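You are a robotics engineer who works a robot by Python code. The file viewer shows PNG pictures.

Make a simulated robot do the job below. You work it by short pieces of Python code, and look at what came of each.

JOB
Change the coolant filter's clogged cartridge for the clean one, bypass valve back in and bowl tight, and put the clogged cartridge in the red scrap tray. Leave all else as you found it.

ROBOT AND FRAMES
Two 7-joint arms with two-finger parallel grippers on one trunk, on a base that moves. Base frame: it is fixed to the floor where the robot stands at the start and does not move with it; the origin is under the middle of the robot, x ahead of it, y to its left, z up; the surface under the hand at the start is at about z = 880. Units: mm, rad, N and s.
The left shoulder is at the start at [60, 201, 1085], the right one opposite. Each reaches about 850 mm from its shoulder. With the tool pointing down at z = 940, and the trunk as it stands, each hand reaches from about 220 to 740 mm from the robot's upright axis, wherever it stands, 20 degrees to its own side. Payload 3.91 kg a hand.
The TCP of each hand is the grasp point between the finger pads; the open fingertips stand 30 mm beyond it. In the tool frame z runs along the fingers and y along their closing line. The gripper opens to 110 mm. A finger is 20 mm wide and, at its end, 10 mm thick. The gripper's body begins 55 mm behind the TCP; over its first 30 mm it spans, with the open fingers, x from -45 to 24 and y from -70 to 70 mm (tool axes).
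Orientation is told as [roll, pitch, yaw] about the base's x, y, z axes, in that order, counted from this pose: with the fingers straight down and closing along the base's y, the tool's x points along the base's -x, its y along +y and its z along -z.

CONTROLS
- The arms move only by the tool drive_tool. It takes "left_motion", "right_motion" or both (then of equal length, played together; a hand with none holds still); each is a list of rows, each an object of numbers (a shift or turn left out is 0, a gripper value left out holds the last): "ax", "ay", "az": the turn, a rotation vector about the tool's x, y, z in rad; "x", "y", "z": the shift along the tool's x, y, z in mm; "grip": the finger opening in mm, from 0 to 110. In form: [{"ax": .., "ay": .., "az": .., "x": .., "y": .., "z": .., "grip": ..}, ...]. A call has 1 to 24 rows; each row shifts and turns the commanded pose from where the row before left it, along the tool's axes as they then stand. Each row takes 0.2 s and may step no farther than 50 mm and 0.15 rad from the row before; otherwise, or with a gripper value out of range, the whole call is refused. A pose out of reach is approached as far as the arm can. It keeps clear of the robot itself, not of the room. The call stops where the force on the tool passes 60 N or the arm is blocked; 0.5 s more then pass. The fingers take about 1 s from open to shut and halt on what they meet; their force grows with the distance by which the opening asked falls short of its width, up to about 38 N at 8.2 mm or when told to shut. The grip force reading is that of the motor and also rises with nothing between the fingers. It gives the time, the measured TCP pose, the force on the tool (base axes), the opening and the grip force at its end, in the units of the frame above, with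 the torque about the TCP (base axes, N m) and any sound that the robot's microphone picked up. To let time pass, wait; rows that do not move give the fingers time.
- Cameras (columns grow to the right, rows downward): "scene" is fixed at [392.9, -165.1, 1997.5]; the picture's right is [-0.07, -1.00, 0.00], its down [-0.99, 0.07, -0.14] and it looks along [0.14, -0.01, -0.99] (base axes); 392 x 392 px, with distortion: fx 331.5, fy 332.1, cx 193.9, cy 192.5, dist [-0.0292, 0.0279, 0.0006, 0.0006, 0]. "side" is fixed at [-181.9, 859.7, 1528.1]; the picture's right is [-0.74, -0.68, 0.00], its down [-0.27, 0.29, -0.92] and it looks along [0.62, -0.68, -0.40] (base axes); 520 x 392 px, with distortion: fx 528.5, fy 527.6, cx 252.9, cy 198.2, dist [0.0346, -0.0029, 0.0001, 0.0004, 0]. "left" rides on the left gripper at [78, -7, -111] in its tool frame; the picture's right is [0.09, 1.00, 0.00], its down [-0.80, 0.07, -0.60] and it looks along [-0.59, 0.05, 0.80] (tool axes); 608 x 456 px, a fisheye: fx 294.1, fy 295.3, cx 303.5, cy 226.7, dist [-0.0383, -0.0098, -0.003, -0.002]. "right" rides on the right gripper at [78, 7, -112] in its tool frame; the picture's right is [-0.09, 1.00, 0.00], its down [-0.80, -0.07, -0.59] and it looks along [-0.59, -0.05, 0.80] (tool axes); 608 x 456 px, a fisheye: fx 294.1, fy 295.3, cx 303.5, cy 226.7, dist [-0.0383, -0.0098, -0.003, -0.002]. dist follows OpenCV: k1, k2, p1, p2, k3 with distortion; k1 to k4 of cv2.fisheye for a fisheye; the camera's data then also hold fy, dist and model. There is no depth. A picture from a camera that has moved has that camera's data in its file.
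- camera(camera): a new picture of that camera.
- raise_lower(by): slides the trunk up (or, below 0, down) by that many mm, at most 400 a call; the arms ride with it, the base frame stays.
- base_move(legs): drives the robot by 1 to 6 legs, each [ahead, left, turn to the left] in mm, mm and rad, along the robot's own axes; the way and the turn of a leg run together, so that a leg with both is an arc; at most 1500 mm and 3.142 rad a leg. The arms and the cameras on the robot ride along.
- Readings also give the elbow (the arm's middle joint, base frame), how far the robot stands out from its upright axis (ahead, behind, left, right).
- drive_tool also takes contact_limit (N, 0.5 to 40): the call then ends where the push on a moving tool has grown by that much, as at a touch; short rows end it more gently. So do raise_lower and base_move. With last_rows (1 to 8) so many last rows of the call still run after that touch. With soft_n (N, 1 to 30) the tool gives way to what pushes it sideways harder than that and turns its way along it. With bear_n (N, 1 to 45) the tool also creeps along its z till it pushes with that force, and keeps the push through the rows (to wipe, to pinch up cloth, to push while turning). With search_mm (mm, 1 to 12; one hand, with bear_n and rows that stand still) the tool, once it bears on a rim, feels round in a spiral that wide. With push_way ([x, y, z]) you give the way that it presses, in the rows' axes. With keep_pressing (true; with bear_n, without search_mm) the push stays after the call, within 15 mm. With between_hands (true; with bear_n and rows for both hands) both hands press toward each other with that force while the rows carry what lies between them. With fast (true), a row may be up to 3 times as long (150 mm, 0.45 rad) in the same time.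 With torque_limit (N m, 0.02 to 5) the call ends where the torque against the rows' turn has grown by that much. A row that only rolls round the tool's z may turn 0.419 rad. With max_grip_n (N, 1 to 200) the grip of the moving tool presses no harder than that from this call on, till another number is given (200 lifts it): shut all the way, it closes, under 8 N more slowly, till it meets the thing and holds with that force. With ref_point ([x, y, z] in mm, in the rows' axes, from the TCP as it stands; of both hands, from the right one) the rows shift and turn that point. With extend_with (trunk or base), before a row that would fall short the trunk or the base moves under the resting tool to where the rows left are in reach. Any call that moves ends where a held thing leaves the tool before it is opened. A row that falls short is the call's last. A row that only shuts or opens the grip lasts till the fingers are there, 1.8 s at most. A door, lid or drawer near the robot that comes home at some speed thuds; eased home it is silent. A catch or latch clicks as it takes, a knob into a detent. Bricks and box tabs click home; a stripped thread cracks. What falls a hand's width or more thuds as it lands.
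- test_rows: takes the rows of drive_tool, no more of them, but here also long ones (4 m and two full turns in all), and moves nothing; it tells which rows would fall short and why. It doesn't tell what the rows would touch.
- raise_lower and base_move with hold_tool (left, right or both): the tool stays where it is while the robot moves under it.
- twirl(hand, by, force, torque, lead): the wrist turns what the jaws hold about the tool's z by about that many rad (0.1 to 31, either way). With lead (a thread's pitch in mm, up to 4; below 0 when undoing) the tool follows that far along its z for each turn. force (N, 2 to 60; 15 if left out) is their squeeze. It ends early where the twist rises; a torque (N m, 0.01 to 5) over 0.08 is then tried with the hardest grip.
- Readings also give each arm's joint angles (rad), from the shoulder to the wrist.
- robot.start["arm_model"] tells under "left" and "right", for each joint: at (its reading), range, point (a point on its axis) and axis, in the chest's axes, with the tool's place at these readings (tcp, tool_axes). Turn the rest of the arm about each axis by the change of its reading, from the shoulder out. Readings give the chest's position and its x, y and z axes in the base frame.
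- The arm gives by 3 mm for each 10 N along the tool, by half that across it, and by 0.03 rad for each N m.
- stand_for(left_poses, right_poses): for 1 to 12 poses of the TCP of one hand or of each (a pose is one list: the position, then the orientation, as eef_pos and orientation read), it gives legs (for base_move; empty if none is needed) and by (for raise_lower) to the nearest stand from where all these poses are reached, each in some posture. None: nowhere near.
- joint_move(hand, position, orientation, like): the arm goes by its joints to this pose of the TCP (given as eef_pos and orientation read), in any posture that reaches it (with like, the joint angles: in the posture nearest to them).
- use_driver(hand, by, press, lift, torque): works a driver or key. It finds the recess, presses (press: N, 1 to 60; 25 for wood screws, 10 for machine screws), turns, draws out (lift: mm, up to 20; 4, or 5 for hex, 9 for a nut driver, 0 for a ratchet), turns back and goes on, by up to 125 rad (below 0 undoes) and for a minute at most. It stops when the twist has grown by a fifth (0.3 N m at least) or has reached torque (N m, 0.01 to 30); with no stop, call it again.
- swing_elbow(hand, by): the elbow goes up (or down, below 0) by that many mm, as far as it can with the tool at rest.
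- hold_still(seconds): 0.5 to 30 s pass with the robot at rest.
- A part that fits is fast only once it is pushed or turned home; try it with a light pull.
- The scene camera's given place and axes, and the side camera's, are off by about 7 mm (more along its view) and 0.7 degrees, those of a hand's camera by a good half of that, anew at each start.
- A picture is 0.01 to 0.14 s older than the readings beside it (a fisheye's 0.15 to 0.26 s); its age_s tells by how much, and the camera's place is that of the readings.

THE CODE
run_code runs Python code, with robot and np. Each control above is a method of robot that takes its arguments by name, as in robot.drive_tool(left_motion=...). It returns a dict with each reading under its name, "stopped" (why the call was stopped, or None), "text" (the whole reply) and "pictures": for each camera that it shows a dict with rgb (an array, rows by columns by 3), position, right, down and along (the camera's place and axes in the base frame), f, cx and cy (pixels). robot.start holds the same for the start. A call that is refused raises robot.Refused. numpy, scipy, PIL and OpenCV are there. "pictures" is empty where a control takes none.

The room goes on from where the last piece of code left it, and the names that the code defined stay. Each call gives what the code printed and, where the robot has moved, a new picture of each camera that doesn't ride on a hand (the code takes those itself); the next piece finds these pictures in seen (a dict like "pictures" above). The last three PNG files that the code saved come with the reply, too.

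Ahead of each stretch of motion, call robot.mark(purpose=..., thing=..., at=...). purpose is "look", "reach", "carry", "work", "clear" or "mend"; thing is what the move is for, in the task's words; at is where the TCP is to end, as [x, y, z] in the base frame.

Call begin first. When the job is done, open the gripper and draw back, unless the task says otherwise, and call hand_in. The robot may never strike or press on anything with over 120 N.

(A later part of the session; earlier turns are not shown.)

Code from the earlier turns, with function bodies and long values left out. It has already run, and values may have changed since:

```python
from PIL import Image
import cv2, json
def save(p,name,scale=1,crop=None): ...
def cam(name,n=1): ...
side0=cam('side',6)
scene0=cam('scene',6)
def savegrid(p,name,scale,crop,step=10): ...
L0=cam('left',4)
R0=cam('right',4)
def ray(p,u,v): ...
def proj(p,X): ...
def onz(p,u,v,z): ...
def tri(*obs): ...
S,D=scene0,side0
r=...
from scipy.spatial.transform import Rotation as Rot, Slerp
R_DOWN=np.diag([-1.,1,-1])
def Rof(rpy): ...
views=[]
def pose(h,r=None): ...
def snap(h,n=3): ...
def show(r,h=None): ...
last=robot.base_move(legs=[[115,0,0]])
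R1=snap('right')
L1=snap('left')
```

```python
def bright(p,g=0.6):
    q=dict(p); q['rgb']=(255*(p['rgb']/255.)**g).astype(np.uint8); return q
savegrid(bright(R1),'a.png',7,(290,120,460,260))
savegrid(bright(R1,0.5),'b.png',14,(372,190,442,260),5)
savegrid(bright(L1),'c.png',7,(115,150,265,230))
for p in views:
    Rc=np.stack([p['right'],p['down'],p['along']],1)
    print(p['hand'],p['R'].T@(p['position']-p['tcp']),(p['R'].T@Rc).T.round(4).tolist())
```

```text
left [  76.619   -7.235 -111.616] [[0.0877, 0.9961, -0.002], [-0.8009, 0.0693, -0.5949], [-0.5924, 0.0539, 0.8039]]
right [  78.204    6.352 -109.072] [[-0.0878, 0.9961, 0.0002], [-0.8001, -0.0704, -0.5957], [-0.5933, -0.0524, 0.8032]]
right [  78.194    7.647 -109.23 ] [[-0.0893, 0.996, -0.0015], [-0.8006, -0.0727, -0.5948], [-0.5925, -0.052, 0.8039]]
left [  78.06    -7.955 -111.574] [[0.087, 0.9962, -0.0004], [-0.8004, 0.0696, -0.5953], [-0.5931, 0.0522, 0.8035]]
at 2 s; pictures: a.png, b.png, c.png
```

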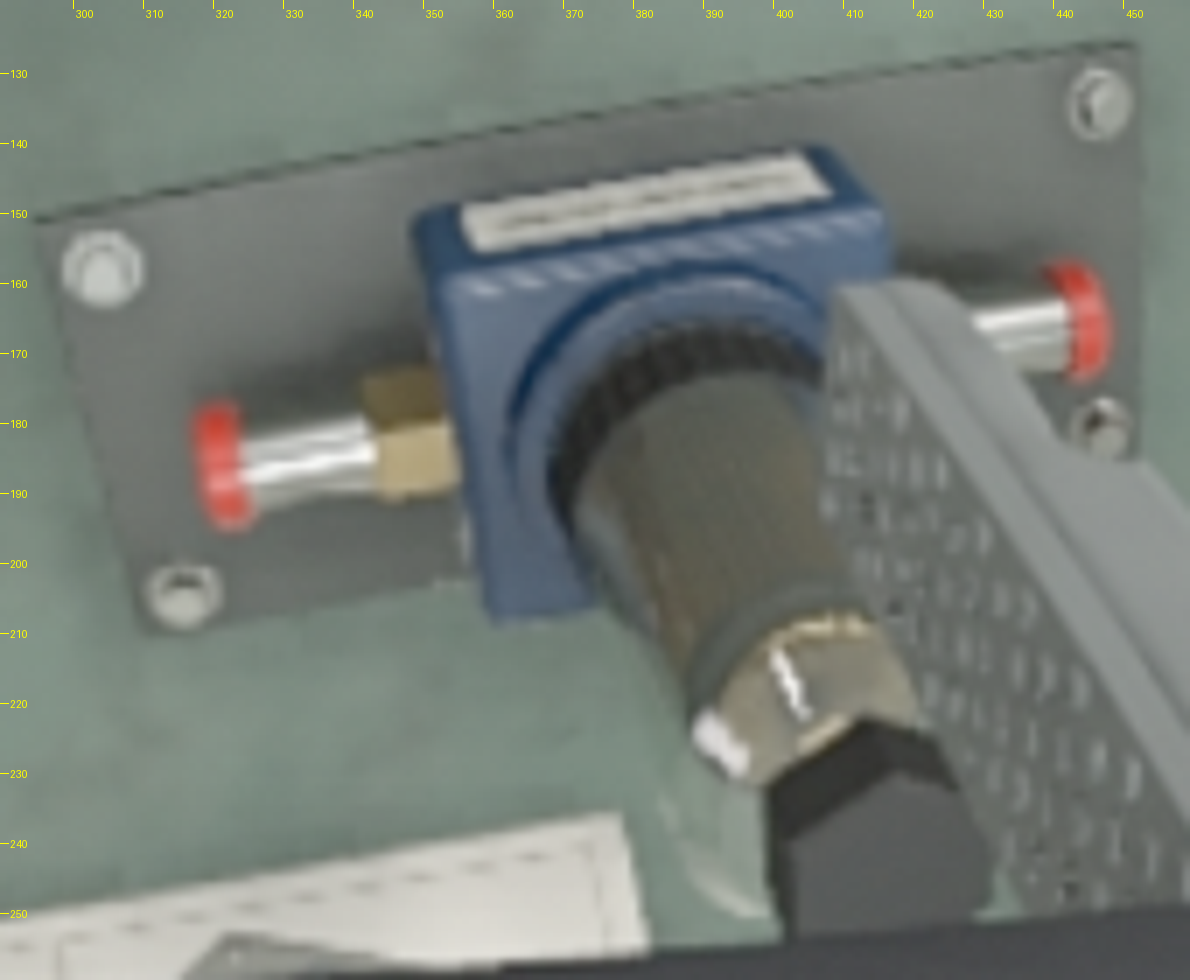

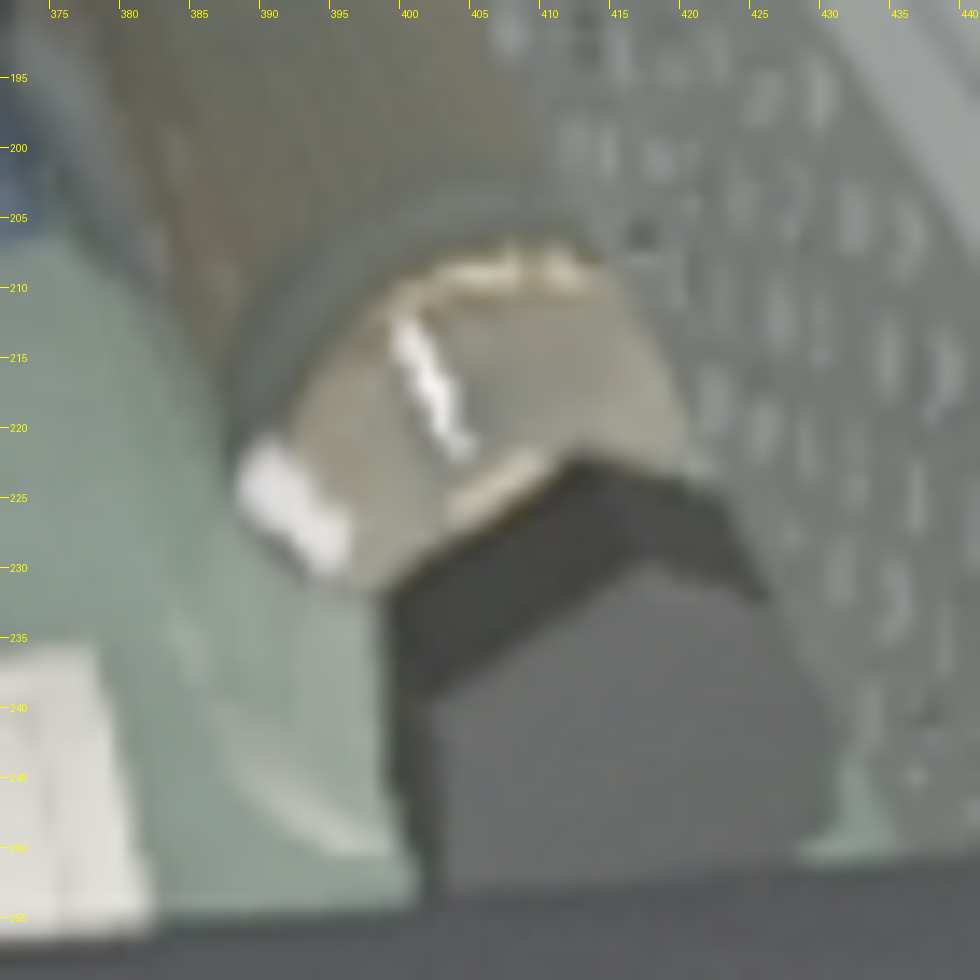

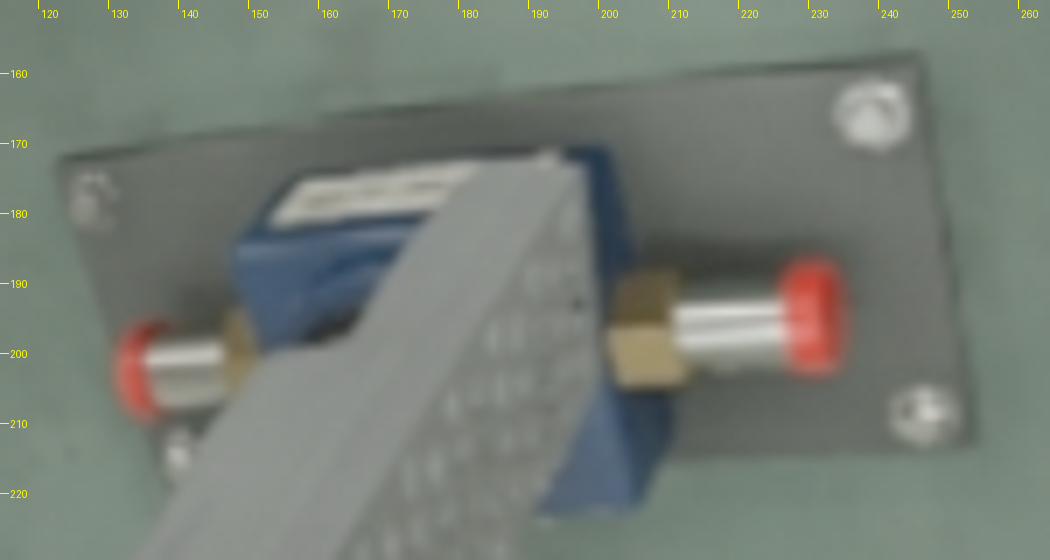

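```python
print('NR',tri((R0,310.6,223.2),(R1,304.3,158),(L1,128,178.3)))
print('NL',tri((L0,241,225.5),(R1,446.7,134.3),(L1,239.2,165.8)))
print('FL',tri((L0,248,259.3),(R1,446.7,180.7),(L1,246.5,208.6)))
for z in (885,890):
    b=np.array([onz(R1,*uv,z) for uv in ((304.3,158),(446.7,134.3),(446.7,180.7),(315.8,204.7))]); print(z,b,b.mean(0))
    b=np.array([onz(L1,*uv,z) for uv in ((128,178.3),(239.2,165.8),(246.5,208.6))]); print(z,b,(b[0]+b[2])/2)
for z in (1052,1056,1060,1064):
    a=onz(R1,402.2,239.3,z); b=onz(R1,417.3,229.6,z); e=b-a
    c=(a+b)/2+np.array([e[1],-e[0],0])*0.866
    print(z,a,b,np.linalg.norm(e),np.degrees(np.arctan2(e[1],e[0])),c, onz(R1,403,252,z)-a,onz(R1,426,232.5,z)-b)
for z in (1036,1040,1044):
    print(z,onz(R1,398.8,231.8,z),onz(R1,412.5,221.8,z))
# finger tip corners as seen against the nominal camera
for p in (R1,L1):
    pts=np.array([[sx*10,sy*55,30] for sy in (-1,1) for sx in (1,-1)])
    print(p['hand'],proj(p,p['tcp']+pts@p['R'].T))
savegrid(bright(R1),'a.png',8,(120,165,230,275))
savegrid(bright(R0),'b.png',8,(395,150,505,260))
```

```text
NR (array([ 565.1, -265.7,  889.9]), [3.7, 0.9, 4.4])
NL (array([534.6, -55.9, 897.4]), [0.7, 2.7, 2.9])
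FL (array([611. , -45.4, 898.7]), [1.0, 2.8, 2.6])
885 [[ 566.57  -265.106  885.   ]
 [ 536.128  -50.355  885.   ]
 [ 615.438  -39.184  885.   ]
 [ 646.143 -254.073  885.   ]] [ 591.07  -152.179  885.   ]
885 [[ 572.653 -271.632  885.   ]
 [ 543.479  -57.553  885.   ]
 [ 622.785  -46.585  885.   ]] [ 597.719 -159.109  885.   ]
890 [[ 564.445 -264.936  890.   ]
 [ 534.397  -52.966  890.   ]
 [ 612.68   -41.94   890.   ]
 [ 642.988 -254.046  890.   ]] [ 588.628 -153.472  890.   ]
890 [[ 569.943 -268.057  890.   ]
 [ 541.12   -56.556  890.   ]
 [ 619.471  -45.72   890.   ]] [ 594.707 -156.888  890.   ]
1052 [ 587.905 -168.99  1052.   ] [ 577.098 -154.165 1052.   ] 18.34568592392413 126.08788353639278 [ 595.34 -152.22 1052.  ] [17.303  3.17   0.   ] [ 4.614 10.439  0.   ]
1056 [ 584.52  -170.506 1056.   ] [ 573.911 -155.951 1056.   ] 18.010757837681773 126.08788353639272 [ 591.82  -154.041 1056.   ] [16.987  3.112  0.   ] [ 4.53  10.248  0.   ]
1060 [ 581.135 -172.021 1060.   ] [ 570.723 -157.737 1060.   ] 17.675829751439508 126.08788353639291 [ 588.299 -155.863 1060.   ] [16.671  3.054  0.   ] [ 4.446 10.058  0.   ]
1064 [ 577.75  -173.537 1064.   ] [ 567.536 -159.523 1064.   ] 17.34090166519706 126.0878835363926 [ 584.779 -157.685 1064.   ] [16.355  2.996  0.   ] [4.361 9.867 0.   ]
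1036 [ 590.818 -168.078 1036.   ] [ 579.092 -154.127 1036.   ]
1040 [ 587.614 -169.506 1040.   ] [ 576.087 -155.792 1040.   ]
1044 [ 584.41  -170.934 1044.   ] [ 573.083 -157.457 1044.   ]
right [[202.297 184.141]
 [211.016 213.705]
 [401.639 167.876]
 [398.936 199.341]]
left [[206.854 165.958]
 [209.473 197.174]
 [403.88  181.525]
 [395.425 210.892]]
at 2 s; pictures: a.png, b.png
```

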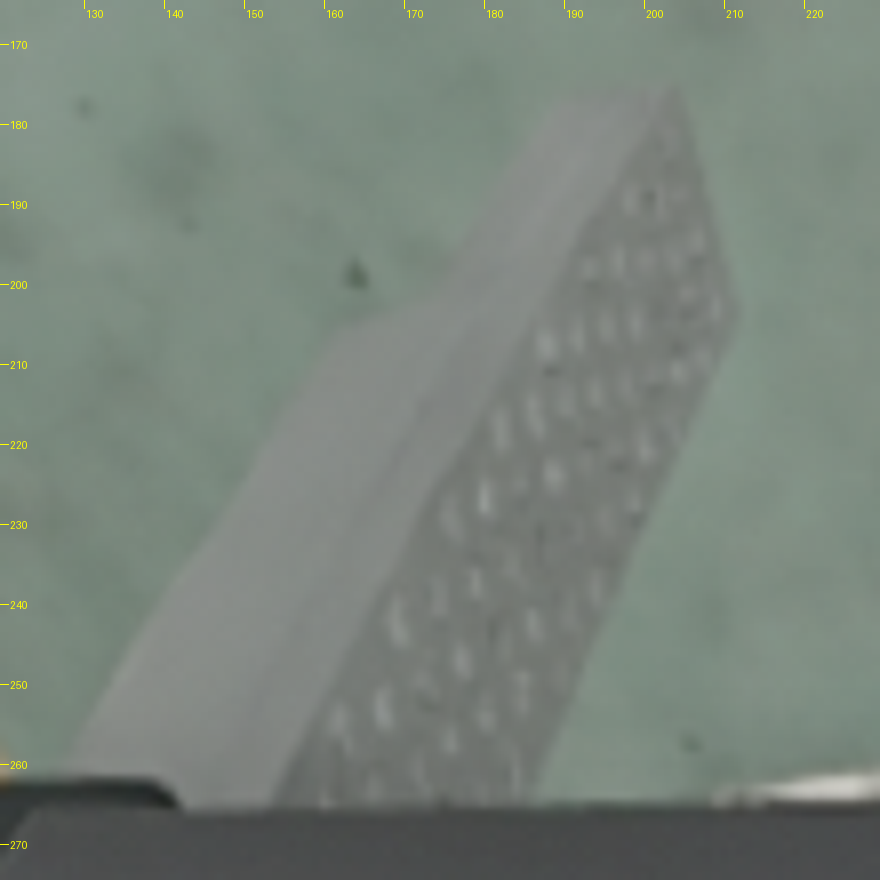

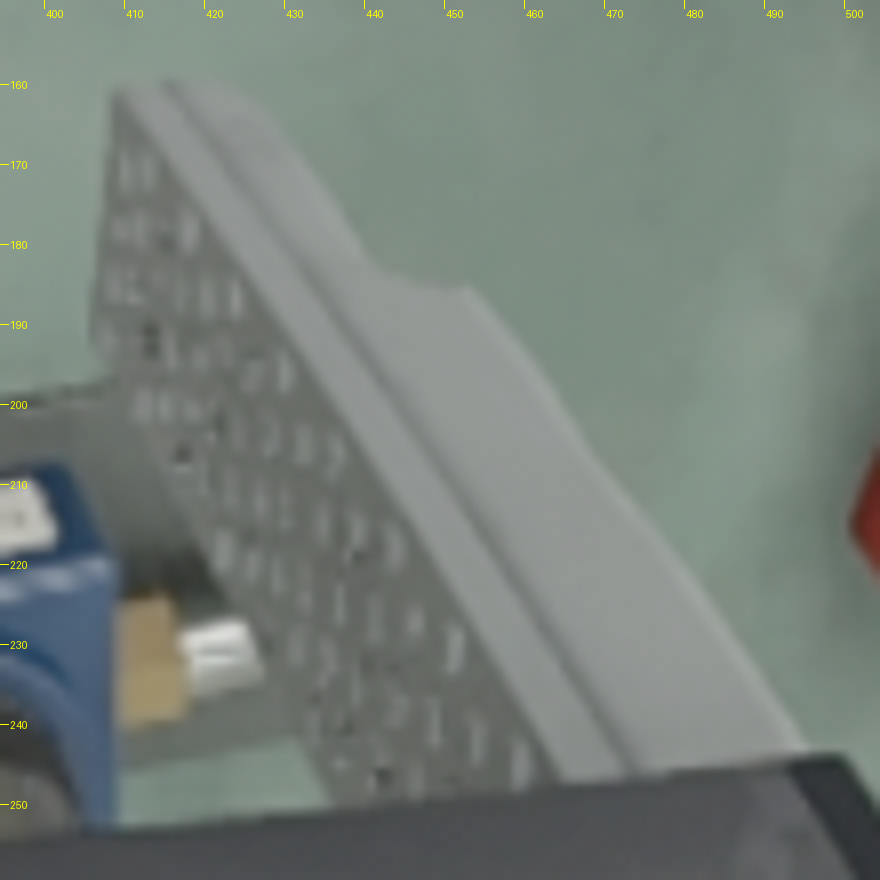

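```python
savegrid(bright(L0),'a.png',8,(110,165,220,285))
savegrid(bright(L0),'b.png',8,(380,180,490,300))
def ortho(p,z,x0,x1,y0,y1,s=1.0):
    xs=np.arange(x1,x0,-s); ys=np.arange(y1,y0,-s)
    X,Y=np.meshgrid(xs,ys,indexing='ij')
    uv=proj(p,np.stack([X.ravel(),Y.ravel(),np.full(X.size,z)],1)).astype(np.float32)
    return cv2.remap(np.asarray(p['rgb']),uv[:,0].reshape(X.shape),uv[:,1].reshape(X.shape),cv2.INTER_CUBIC)
ims=[ortho(p,885,280,800,-600,400,1.3) for p in (R0,R1,L0,L1)]
Image.fromarray(np.vstack([np.hstack(ims[:2]),np.hstack(ims[2:])])).save('c.png')
```

```text
at 2 s; pictures: a.png, b.png, c.png
```

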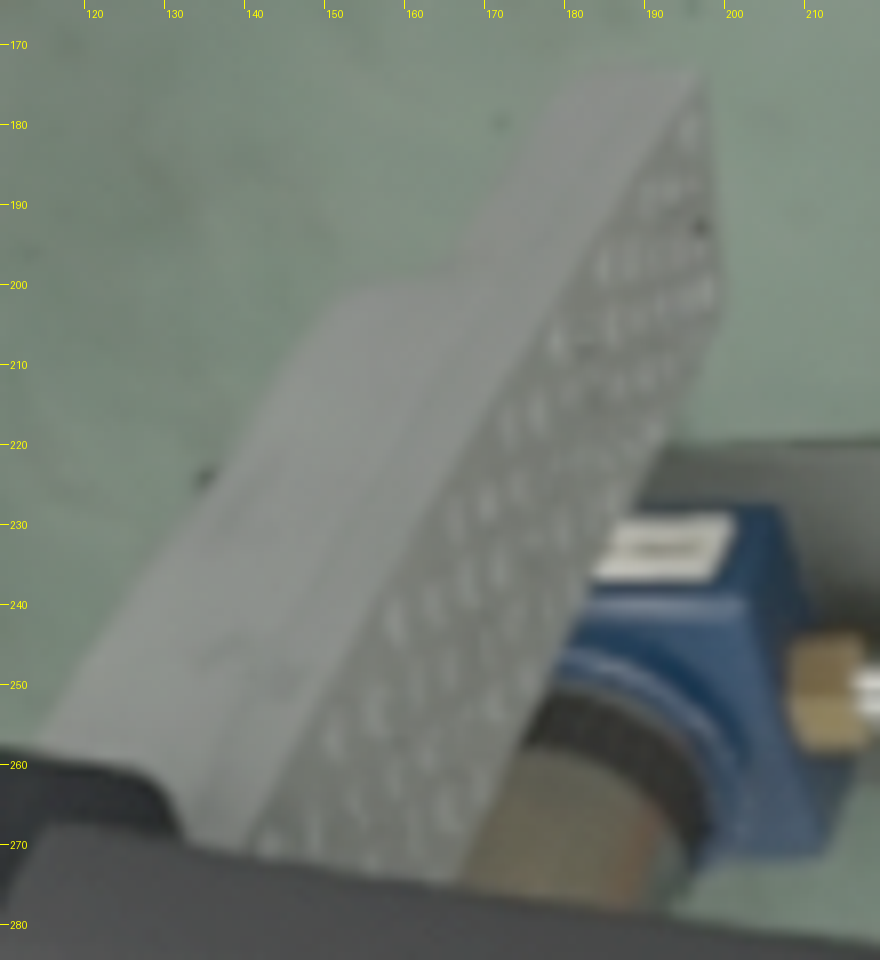

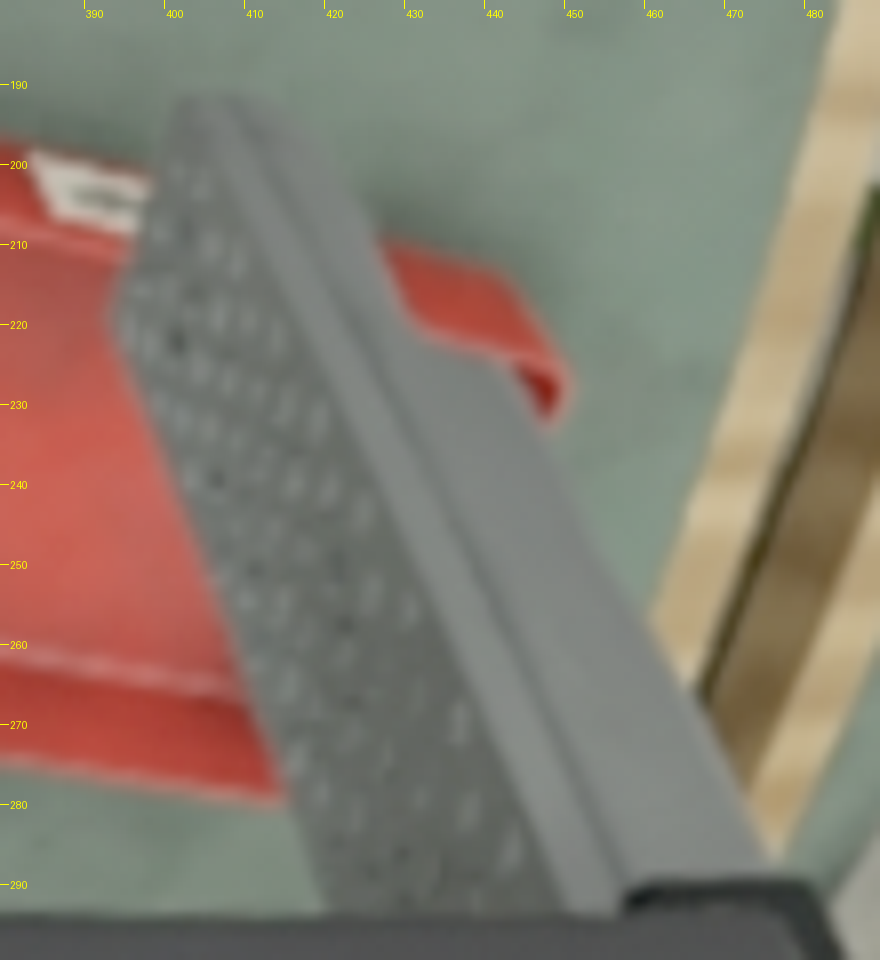

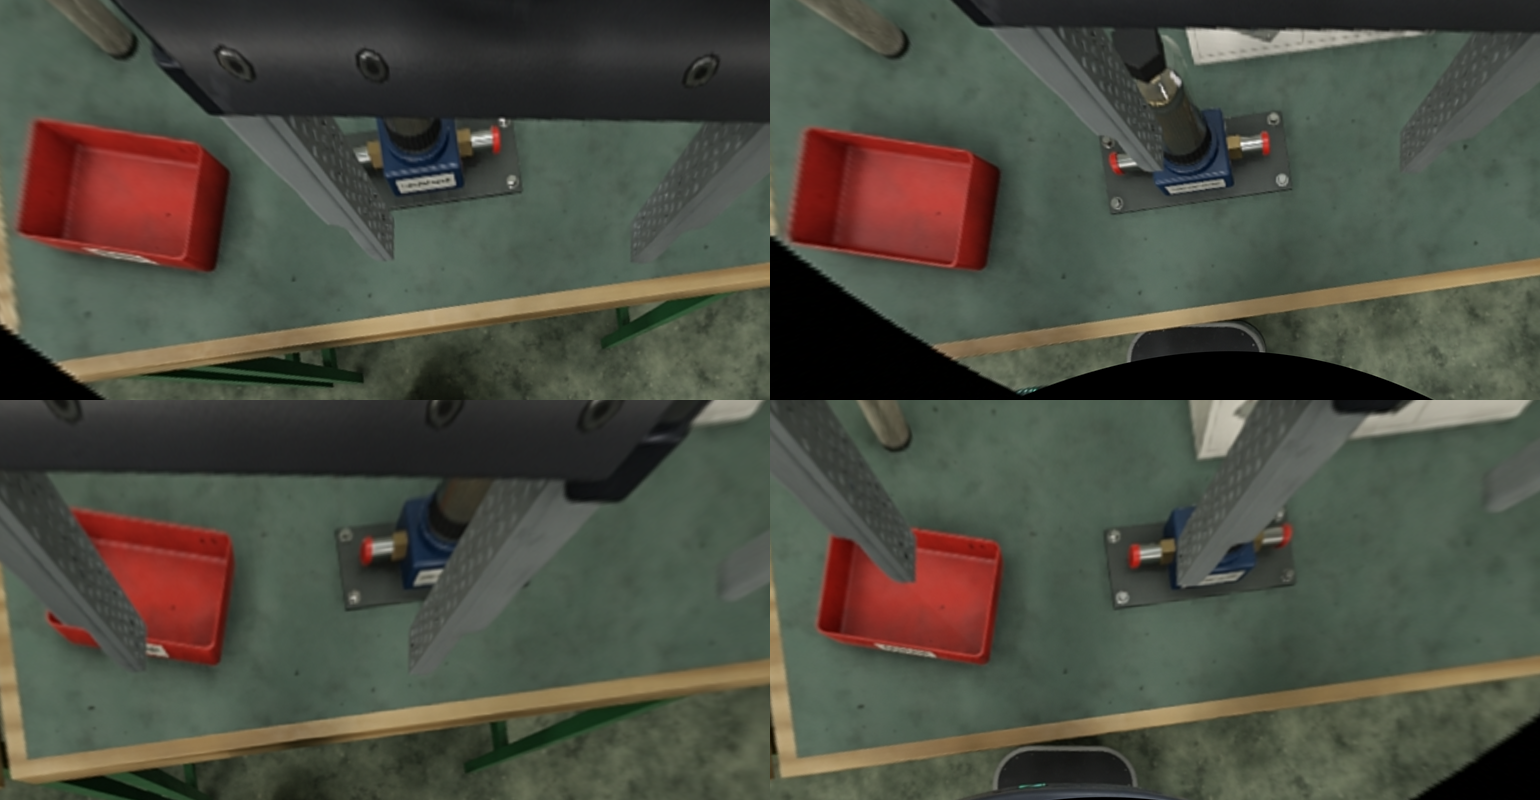

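```python
from scipy.optimize import least_squares
from scipy.ndimage import gaussian_filter, binary_erosion
S['hand']='scene'; D['hand']='side'
def rays(p,uv):
    uv=np.atleast_2d(np.array(uv,float))
    if p['model']=='fisheye':
        xd=(uv[:,0]-p['cx'])/p['f']; yd=(uv[:,1]-p['cy'])/p['fy']; td=np.hypot(xd,yd); k=p['dist']; t=td.copy()
        for i in range(12):
            t=t-(t*(1+k[0]*t**2+k[1]*t**4+k[2]*t**6+k[3]*t**8)-td)/(1+3*k[0]*t**2+5*k[1]*t**4+7*k[2]*t**6+9*k[3]*t**8)
        s=np.sin(t)/np.maximum(td,1e-9); return np.stack([xd*s,yd*s,np.cos(t)],1)
    K=np.array([[p['f'],0,p['cx']],[0,p['fy'],p['cy']],[0,0,1]])
    q=cv2.undistortPoints(uv[:,None,:],K,np.array(p['dist']))[:,0]; c=np.c_[q,np.ones(len(q))]
    return c/np.linalg.norm(c,axis=1)[:,None]
def RC(p): return Rot.from_matrix(np.stack([p['right'],p['down'],p['along']],1)).as_matrix()
BOX=(330,860,-640,380); SS=1.5
def feat(p,z):
    o=ortho(p,z,*BOX,SS).astype(float)
    ob=gaussian_filter(o,(1,1,0))
    m=(ob[...,1]>ob[...,0]*1.1)&(ob[...,1]>ob[...,2]*1.03)&(ob[...,1]>45)
    xs=np.arange(BOX[1],BOX[0],-SS); ys=np.arange(BOX[3],BOX[2],-SS); X,Y=np.meshgrid(xs,ys,indexing='ij')
    m&=X>(385-0.149*Y)
    d=np.stack([X,Y,np.full(X.shape,z)],-1)-p['position']; d/=np.linalg.norm(d,axis=-1)[...,None]
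    m&=(d@p['along']>np.cos(1.0))&(d[...,2]<-0.33)
    m=binary_erosion(m,iterations=4)
    g=np.log(o.mean(2)+5); w=m.astype(float)
    hp=gaussian_filter(g*w,1.0)/(gaussian_filter(w,1.0)+1e-6)-gaussian_filter(g*w,7)/(gaussian_filter(w,7)+1e-6)
    return (hp*w).astype(np.float32),m
def match(pa,pb,z,H=14,W=9,thr=0.72):
    fa,ma=pa['_f']; fb,mb=pb['_f']; out=[]
    for i in range(H+W,fa.shape[0]-H-W,20):
        for j in range(H+W,fa.shape[1]-H-W,20):
            if ma[i-H:i+H+1,j-H:j+H+1].mean()<0.99 or mb[i-H:i+H+1,j-H:j+H+1].mean()<0.99: continue
            c=cv2.matchTemplate(fb[i-H-W:i+H+W+1,j-H-W:j+H+W+1],fa[i-H:i+H+1,j-H:j+H+1],cv2.TM_CCOEFF_NORMED)
            a,b=np.unravel_index(c.argmax(),c.shape)
            if c[a,b]<thr or a in(0,2*W) or b in (0,2*W): continue
            da=0.5*(c[a-1,b]-c[a+1,b])/(c[a-1,b]-2*c[a,b]+c[a+1,b]); db=0.5*(c[a,b-1]-c[a,b+1])/(c[a,b-1]-2*c[a,b]+c[a,b+1])
            out.append([BOX[1]-i*SS,BOX[3]-j*SS,z,BOX[1]-(i+a-W+da)*SS,BOX[3]-(j+b-W+db)*SS,z])
    if len(out)<4: return None
    out=np.array(out)
    return rays(pa,proj(pa,out[:,:3])),rays(pb,proj(pb,out[:,3:]))
FING={'right':dict(c=[((10,-55,30),(204.5,175.2)),((-10,-55,30),(212.3,204.5)),((10,55,30),(408.3,160.3)),((-10,55,30),(405.5,191.5))],
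                   e=[((10,-55),(153,265)),((-10,-55),(185,264)),((10,55),(464.5,246.5)),((-10,55),(435.5,249))]),
      'left':dict(c=[((10,-55,30),(197.6,172.5)),((-10,-55,30),(200,204)),((10,55,30),(401.6,191)),((-10,55,30),(392.6,219.5))],
                   e=[((10,-55),(139.5,270)),((-10,-55),(166.3,274)),((10,55),(450.5,293)),((-10,55),(420.3,293))])}
allv=[S,D]+views
MATCH={}; PTS={}   # PTS: name -> list of (view, (u,v))
ZT=885.
def corr(p): return p.get('_c',p)
def BA(verbose=True):
    global ZT,MOUNT,allv,XP
    allv=[S,D]+views
    for p in allv:
        if '_m' not in p:
            q=dict(corr(p)); q['_f']=feat(q,ZT); q['_z']=ZT; p['_m']=q
    for i,p in enumerate(allv):
        for j in range(i):
            if (i,j) not in MATCH:
                a,b=p['_m'],allv[j]['_m']
                if a['_z']!=b['_z']:
                    for q in (a,b):
                        if q['_z']!=ZT: q['_f']=feat(q,ZT); q['_z']=ZT
                MATCH[i,j]=match(a,b,a['_z'])
    nom={}
    for h in ('left','right'):
        vs=[p for p in views if p['hand']==h]
        nom[h]=(np.array([78,-7,-111.]) if h=='left' else np.array([78,7,-112.]),Rot.from_matrix([p['R'].T@RC(p) for p in vs]).mean().as_matrix())
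    names=list(PTS); n=len(allv); idx={id(p):i for i,p in enumerate(allv)}
    base=[]
    for p in allv:
        if p['hand'] in nom:
            t,Rm=nom[p['hand']]; R2=RC(p)@Rm.T; Ra=Rot.from_matrix([R2,p['R']]).mean().as_matrix()
            base.append(((p['tcp']+p['position']-Ra@t)/2,Ra))
        else: base.append((np.array(p['position']),RC(p)))
    X0=[tri(*[(corr(p),*uv) for p,uv in PTS[k]])[0] for k in names]
    PR={k:[(idx[id(p)],rays(p,uv)[0]) for p,uv in PTS[k]] for k in names}
    FR={h:(rays(R0,[c[1] for c in FING[h]['c']]),rays(R0,[c[1] for c in FING[h]['e']])) for h in nom}
    def unpack(x):
        M={h:(nom[h][0]+x[6*k:6*k+3],Rot.from_rotvec(x[6*k+3:6*k+6]/1000).as_matrix()@nom[h][1]) for k,h in enumerate(('left','right'))}
        C=[];T=[]
        dR=Rot.from_rotvec(x[13:13+6*n].reshape(n,6)[:,3:]/1000).as_matrix()
        for i,p in enumerate(allv):
            t=base[i][0]+x[13+6*i:16+6*i]; R=dR[i]@base[i][1]; T.append((t,R))
            C.append((t+R@M[p['hand']][0],R@M[p['hand']][1]) if p['hand'] in M else (t,R))
        return M,C,T
    def res(x,parts=False):
        M,C,T=unpack(x); z=x[12]; r=[];rf=[];rm=[];rp=[]
        r.append(x[:12]/np.tile([3.5,3.5,3.5,7,7,7],2))
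        for i,p in enumerate(allv):
            r.append(x[13+6*i:19+6*i]/(np.array([.6,.6,.6,1.2,1.2,1.2]) if p['hand'] in M else np.array([8,8,8,12,12,12])))
        for h in M:
            t,R=M[h]
            for (X,_),c in zip(FING[h]['c'],FR[h][0]):
                d=R.T@(np.array(X)-t); rf.append((d/np.linalg.norm(d)-c)*294/0.6)
            for (X,_),c in zip(FING[h]['e'],FR[h][1]):
                nn=np.cross([X[0]-t[0],X[1]-t[1],0],[0,0,1]); rf.append([nn@(R@c)/np.linalg.norm(nn)*294/0.6])
        for (i,j),m in MATCH.items():
            if m is None: continue
            q=[]
            for k,c in ((i,m[0]),(j,m[1])):
                d=c@C[k][1].T; q.append((C[k][0]+d*((z-C[k][0][2])/d[:,2])[:,None])[:,:2])
            e=(q[0]-q[1]).ravel()/(1.5 if j<2 else 0.7)
            rm.append(np.sign(e)*np.sqrt(np.log1p(e*e)))
        for k,nm in enumerate(names):
            X=x[13+6*n+3*k:16+6*n+3*k]
            for i,c in PR[nm]:
                d=C[i][1].T@(X-C[i][0]); rp.append((d/np.linalg.norm(d)-c)*allv[i]['f']/0.6)
        if parts: return [np.concatenate(a) for a in (r,rf,rm,rp) if a]
        return np.concatenate(r+rf+rm+rp)
    x=np.zeros(13+6*n); x[12]=ZT; x=np.concatenate([x]+X0)
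    s=least_squares(res,x,max_nfev=60)
    M,C,T=unpack(s.x); MOUNT=M; zt=s.x[12]
    for i,p in enumerate(allv):
        q={k:v for k,v in p.items() if k not in('_c','_m')}
        q['position']=C[i][0]; q['right'],q['down'],q['along']=C[i][1].T; q['tcp'],q['R']=T[i]; p['_c']=q
    XP={nm:s.x[13+6*n+3*k:16+6*n+3*k] for k,nm in enumerate(names)}
    if verbose:
        sd=np.sqrt(np.diag(np.linalg.inv(s.jac.T@s.jac)))
        print('zt',zt,sd[12],'mount',s.x[:12],'sd',sd[:12]); print([ (len(a),round(float(a.std()),2)) for a in res(s.x,True)])
        for i,p in enumerate(allv): print(i,p['hand'],s.x[13+6*i:19+6*i],T[i][0]-p.get('tcp',T[i][0]))
        for k in XP: print(k,XP[k])
    return zt
PTS['NR']=[(R0,(310.6,223.2)),(R1,(304.3,158)),(L1,(128,178.3)),(S,(222,186.3)),(D,(330,215.8))]
PTS['NL']=[(L0,(241,225.5)),(R1,(446.7,134.3)),(L1,(239.2,165.8)),(S,(159.8,200.3)),(D,(291.3,247.3))]
PTS['FL']=[(L0,(248,259.3)),(R1,(446.7,180.7)),(L1,(246.5,208.6)),(S,(155.1,177.3)),(D,(263.5,238.5))]
PTS['FR']=[(R1,(315.8,204.7)),(S,(216.8,164))]
PTS['hex']=[(S,(187.3,170.8)),(D,(300.5,166.3))]
PTS['clean']=[(S,(62,139.4)),(D,(138,231.5)),(R0,(535.5,293)),(R1,(555,256.5))]
import time; t0=time.time()
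zt=BA(); print(time.time()-t0,{k:(0 if m is None else len(m[0])) for k,m in MATCH.items()})
```

```text
zt 874.5996922317371 0.9074747222767615 mount [ 1.346  2.432  6.824  5.753 -1.549 -8.201 -5.335 -1.29   4.324  8.887
 -2.73  -3.269] sd [0.19  0.234 0.347 0.933 1.111 1.569 0.189 0.229 0.356 0.953 1.176 1.557]
[(48, 1.04), (32, 0.91), (2316, 0.35), (69, 0.27)]
0 scene [ 2.928 -0.159 -1.346  3.834 -8.561 -2.132] [0. 0. 0.]
1 side [ 10.488   0.968 -10.481   0.934   0.673  -1.322] [0. 0. 0.]
2 left [ 1.085  0.878 -1.055  0.717  0.638  0.761] [ 1.764  0.789 -0.754]
3 right [ 1.506 -0.548 -0.334 -1.514  0.476  0.474] [ 1.419 -0.879 -1.789]
4 right [-1.062 -0.276  0.488  1.115 -0.574 -0.486] [-1.175  0.055 -0.908]
5 left [-1.604 -0.058  0.969 -1.064 -0.62  -0.709] [-1.62  -0.564  1.262]
NR [ 573.018 -269.887  881.213]
NL [540.974 -55.151 881.451]
FL [620.678 -43.678 881.426]
FR [ 651.45  -258.383  884.038]
hex [ 598.098 -157.426 1053.543]
clean [752.572 241.972 962.63 ]
2.786288022994995 {(1, 0): 154, (2, 0): 72, (2, 1): 74, (3, 0): 57, (3, 1): 48, (3, 2): 40, (4, 0): 99, (4, 1): 59, (4, 2): 60, (4, 3): 53, (5, 0): 78, (5, 1): 119, (5, 2): 93, (5, 3): 53, (5, 4): 99}
at 2 s; pictures: none, as the robot has not moved
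```

```python
def Ryaw(y): return Rof([0,0,y])
def yawof(R):
    M=R@R_DOWN; return np.arctan2(M[1,0],M[0,0])
def plan(h,wps,dyaw=None,yaw=None,grip=None,v=42,w=0.135,rad=35,n=None,start=None,yspan=(0,1),gspan=(0,1),level=True,g0=None):
    """smooth rows through base-frame waypoints; corners rounded, eased in and out"""
    p0,R0_=start if start is not None else pose(h)
    P=[p0]+[np.array(q,float) for q in wps]; pts=[P[0]]
    for i in range(1,len(P)-1):
        a=P[i-1]-P[i]; b=P[i+1]-P[i]; la,lb=np.linalg.norm(a),np.linalg.norm(b)
        ra=min(rad,la*(1 if i==1 else .5)); rb=min(rad*1.5,lb*(1 if i==len(P)-2 else .5))
        if abs(b[2])>0.9*lb: rb=min(rb,rad); ra=min(rad*1.5,la*(1 if i==1 else .5))
        A=P[i]+a/la*ra; B=P[i]+b/lb*rb
        pts+=[(1-t)**2*A+2*t*(1-t)*P[i]+t*t*B for t in np.linspace(0,1,15)]
    pts=np.array(pts+[P[-1]]); s=np.r_[0,np.cumsum(np.linalg.norm(np.diff(pts,axis=0),axis=1)+1e-9)]; Ltot=s[-1]
    y0=yawof(R0_)
    if dyaw is None: dyaw=0 if yaw is None else (yaw-y0+np.pi)%(2*np.pi)-np.pi
    tilt=Rot.from_matrix(R0_@Ryaw(y0).T).as_rotvec()
    need=max(Ltot/v,abs(dyaw)/w/(yspan[1]-yspan[0]))
    def prof(n): return np.array([min(1,(i+1)/3,(n-i)/3) for i in range(n)])
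    if n is None:
        n=1
        while prof(n).sum()/prof(n).max()<need: n+=1
    u=np.cumsum(prof(n))/prof(n).sum(); rows=[]; p,R=p0,R0_
    g0=min(110,last[h+'_opening']) if g0 is None else g0
    for k in range(n):
        q=np.array([np.interp(u[k]*Ltot,s,pts[:,i]) for i in range(3)])
        uy=np.clip((u[k]-yspan[0])/(yspan[1]-yspan[0]),0,1)
        Q=Rot.from_rotvec(tilt*((1-uy) if level else 1)).as_matrix()@Ryaw(y0+dyaw*uy)
        d=R.T@(q-p); a=Rot.from_matrix(R.T@Q).as_rotvec()
        row=dict(zip(('x','y','z','ax','ay','az'),[float(round(t,5)) for t in (*d,*a)]))
        if grip is not None and u[k]>gspan[0]: row['grip']=float(grip)
        rows.append(row); p,R=q,Q
    return rows
def go(h,rows,**kw):
    global last
    last=robot.drive_tool(**{h+'_motion':rows},**kw); show(last,h); return last
c=corr(R1)
for z in (1050,1053,1056):
    a=onz(c,402.2,239.3,z); b=onz(c,417.3,229.6,z); e=b-a
    print(z,np.linalg.norm(e),np.degrees(np.arctan2(e[1],e[0])),(a+b)/2+np.array([e[1],-e[0],0])*0.866)
AX=np.array([596.7,-157.0])
rows=plan('right',[[*AX,1112]],yaw=np.radians(-113.5),grip=56)
print(len(rows)); print(robot.test_rows(right_motion=rows+[{'z':45},{'az':-4.9}])['text'])
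robot.mark(purpose='reach',thing='filter bowl',at=[*AX,1112])
go('right',rows)
R2=snap('right'); save(R2,'r.png',2)
ZT=875.; BA()
```

```text
1050 18.321535488763477 126.7218873307782 [ 599.569 -155.525 1050.   ]
1053 18.070118127587975 126.72188733077806 [ 596.924 -156.876 1053.   ]
1056 17.818700766412636 126.72188733077846 [ 594.279 -158.227 1056.   ]
17
every row is in reach
t 5.9 stopped None
right eef_pos=[595.0, -156.1, 1112.2] orientation=[0.003, 0.005, -1.984] wrist_force=[-1.5, -0.9, 0.7] torque=[-0.01, -0.01, 0.02] opening=56.5 grasp_force=0.1 joint angles=[-0.195, 0.426, 0.126, 1.489, -0.394, 1.354, 2.409]
  | right joints allow a turn about the tool's z of: [0.698, -5.934]
  | chest position: [118.6, -0.6, 1084.4]
zt 877.5876018951466 0.692313681117002 mount [ 1.392  2.459  6.727  5.94  -1.475 -7.64  -5.246 -1.164  4.149  8.051
 -2.302 -2.567] sd [0.187 0.227 0.339 0.909 1.05  1.495 0.179 0.212 0.331 0.801 0.932 1.443]
[(54, 1.2), (32, 0.93), (2594, 0.36), (69, 0.27)]
0 scene [ 2.172  0.318 -5.644  3.811 -8.182 -2.685] [0. 0. 0.]
1 side [ 13.729  -5.027 -11.759   0.903   0.718  -1.923] [0. 0. 0.]
2 left [ 1.23   0.228 -0.999  0.719  0.589  0.624] [ 1.91   0.139 -0.697]
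3 right [ 1.266  0.212 -0.116 -1.784  0.441  0.72 ] [ 1.176 -0.111 -1.572]
4 right [-2.099  0.479  0.736  0.688 -0.601 -0.347] [-2.214  0.819 -0.662]
5 left [-2.213 -0.814  1.034 -1.027 -0.618 -0.785] [-2.229 -1.321  1.327]
6 right [ 1.727 -0.078 -0.558 -0.341 -0.793 -0.218] [ 1.71   0.152 -1.408]
NR [ 570.641 -268.867  884.126]
NL [538.926 -55.511 884.366]
FL [618.104 -44.164 884.341]
FR [ 648.553 -257.482  886.929]
hex [ 595.641 -157.147 1055.336]
clean [749.283 239.528 965.029]
at 6 s; pictures: scene, side, r.png
```

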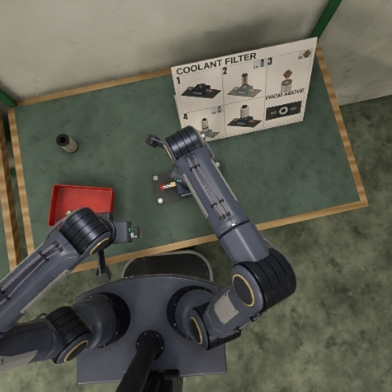

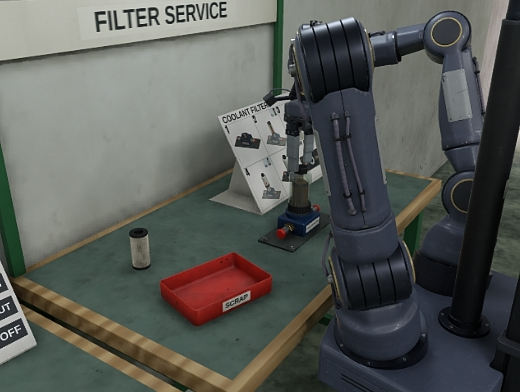

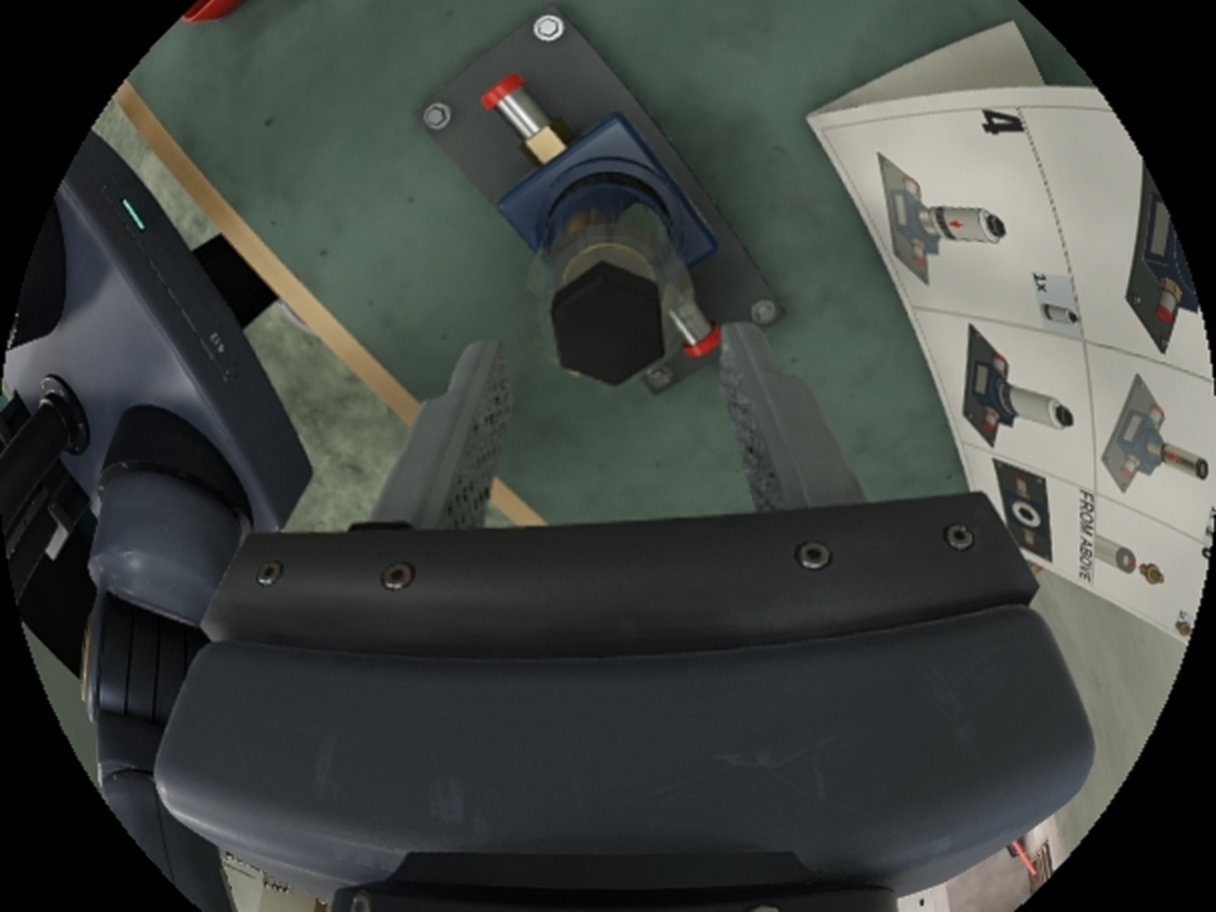

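```python
savegrid(bright(R2,0.5),'a.png',7,(235,50,400,210))
savegrid(bright(R2),'b.png',8,(200,0,300,80))
im=Image.fromarray(R2['rgb']).crop((420,40,608,330)).rotate(90,expand=True); im.resize((im.width*5,im.height*5),Image.LANCZOS).save('c.png')
```

```text
at 6 s; pictures: a.png, b.png, c.png
```

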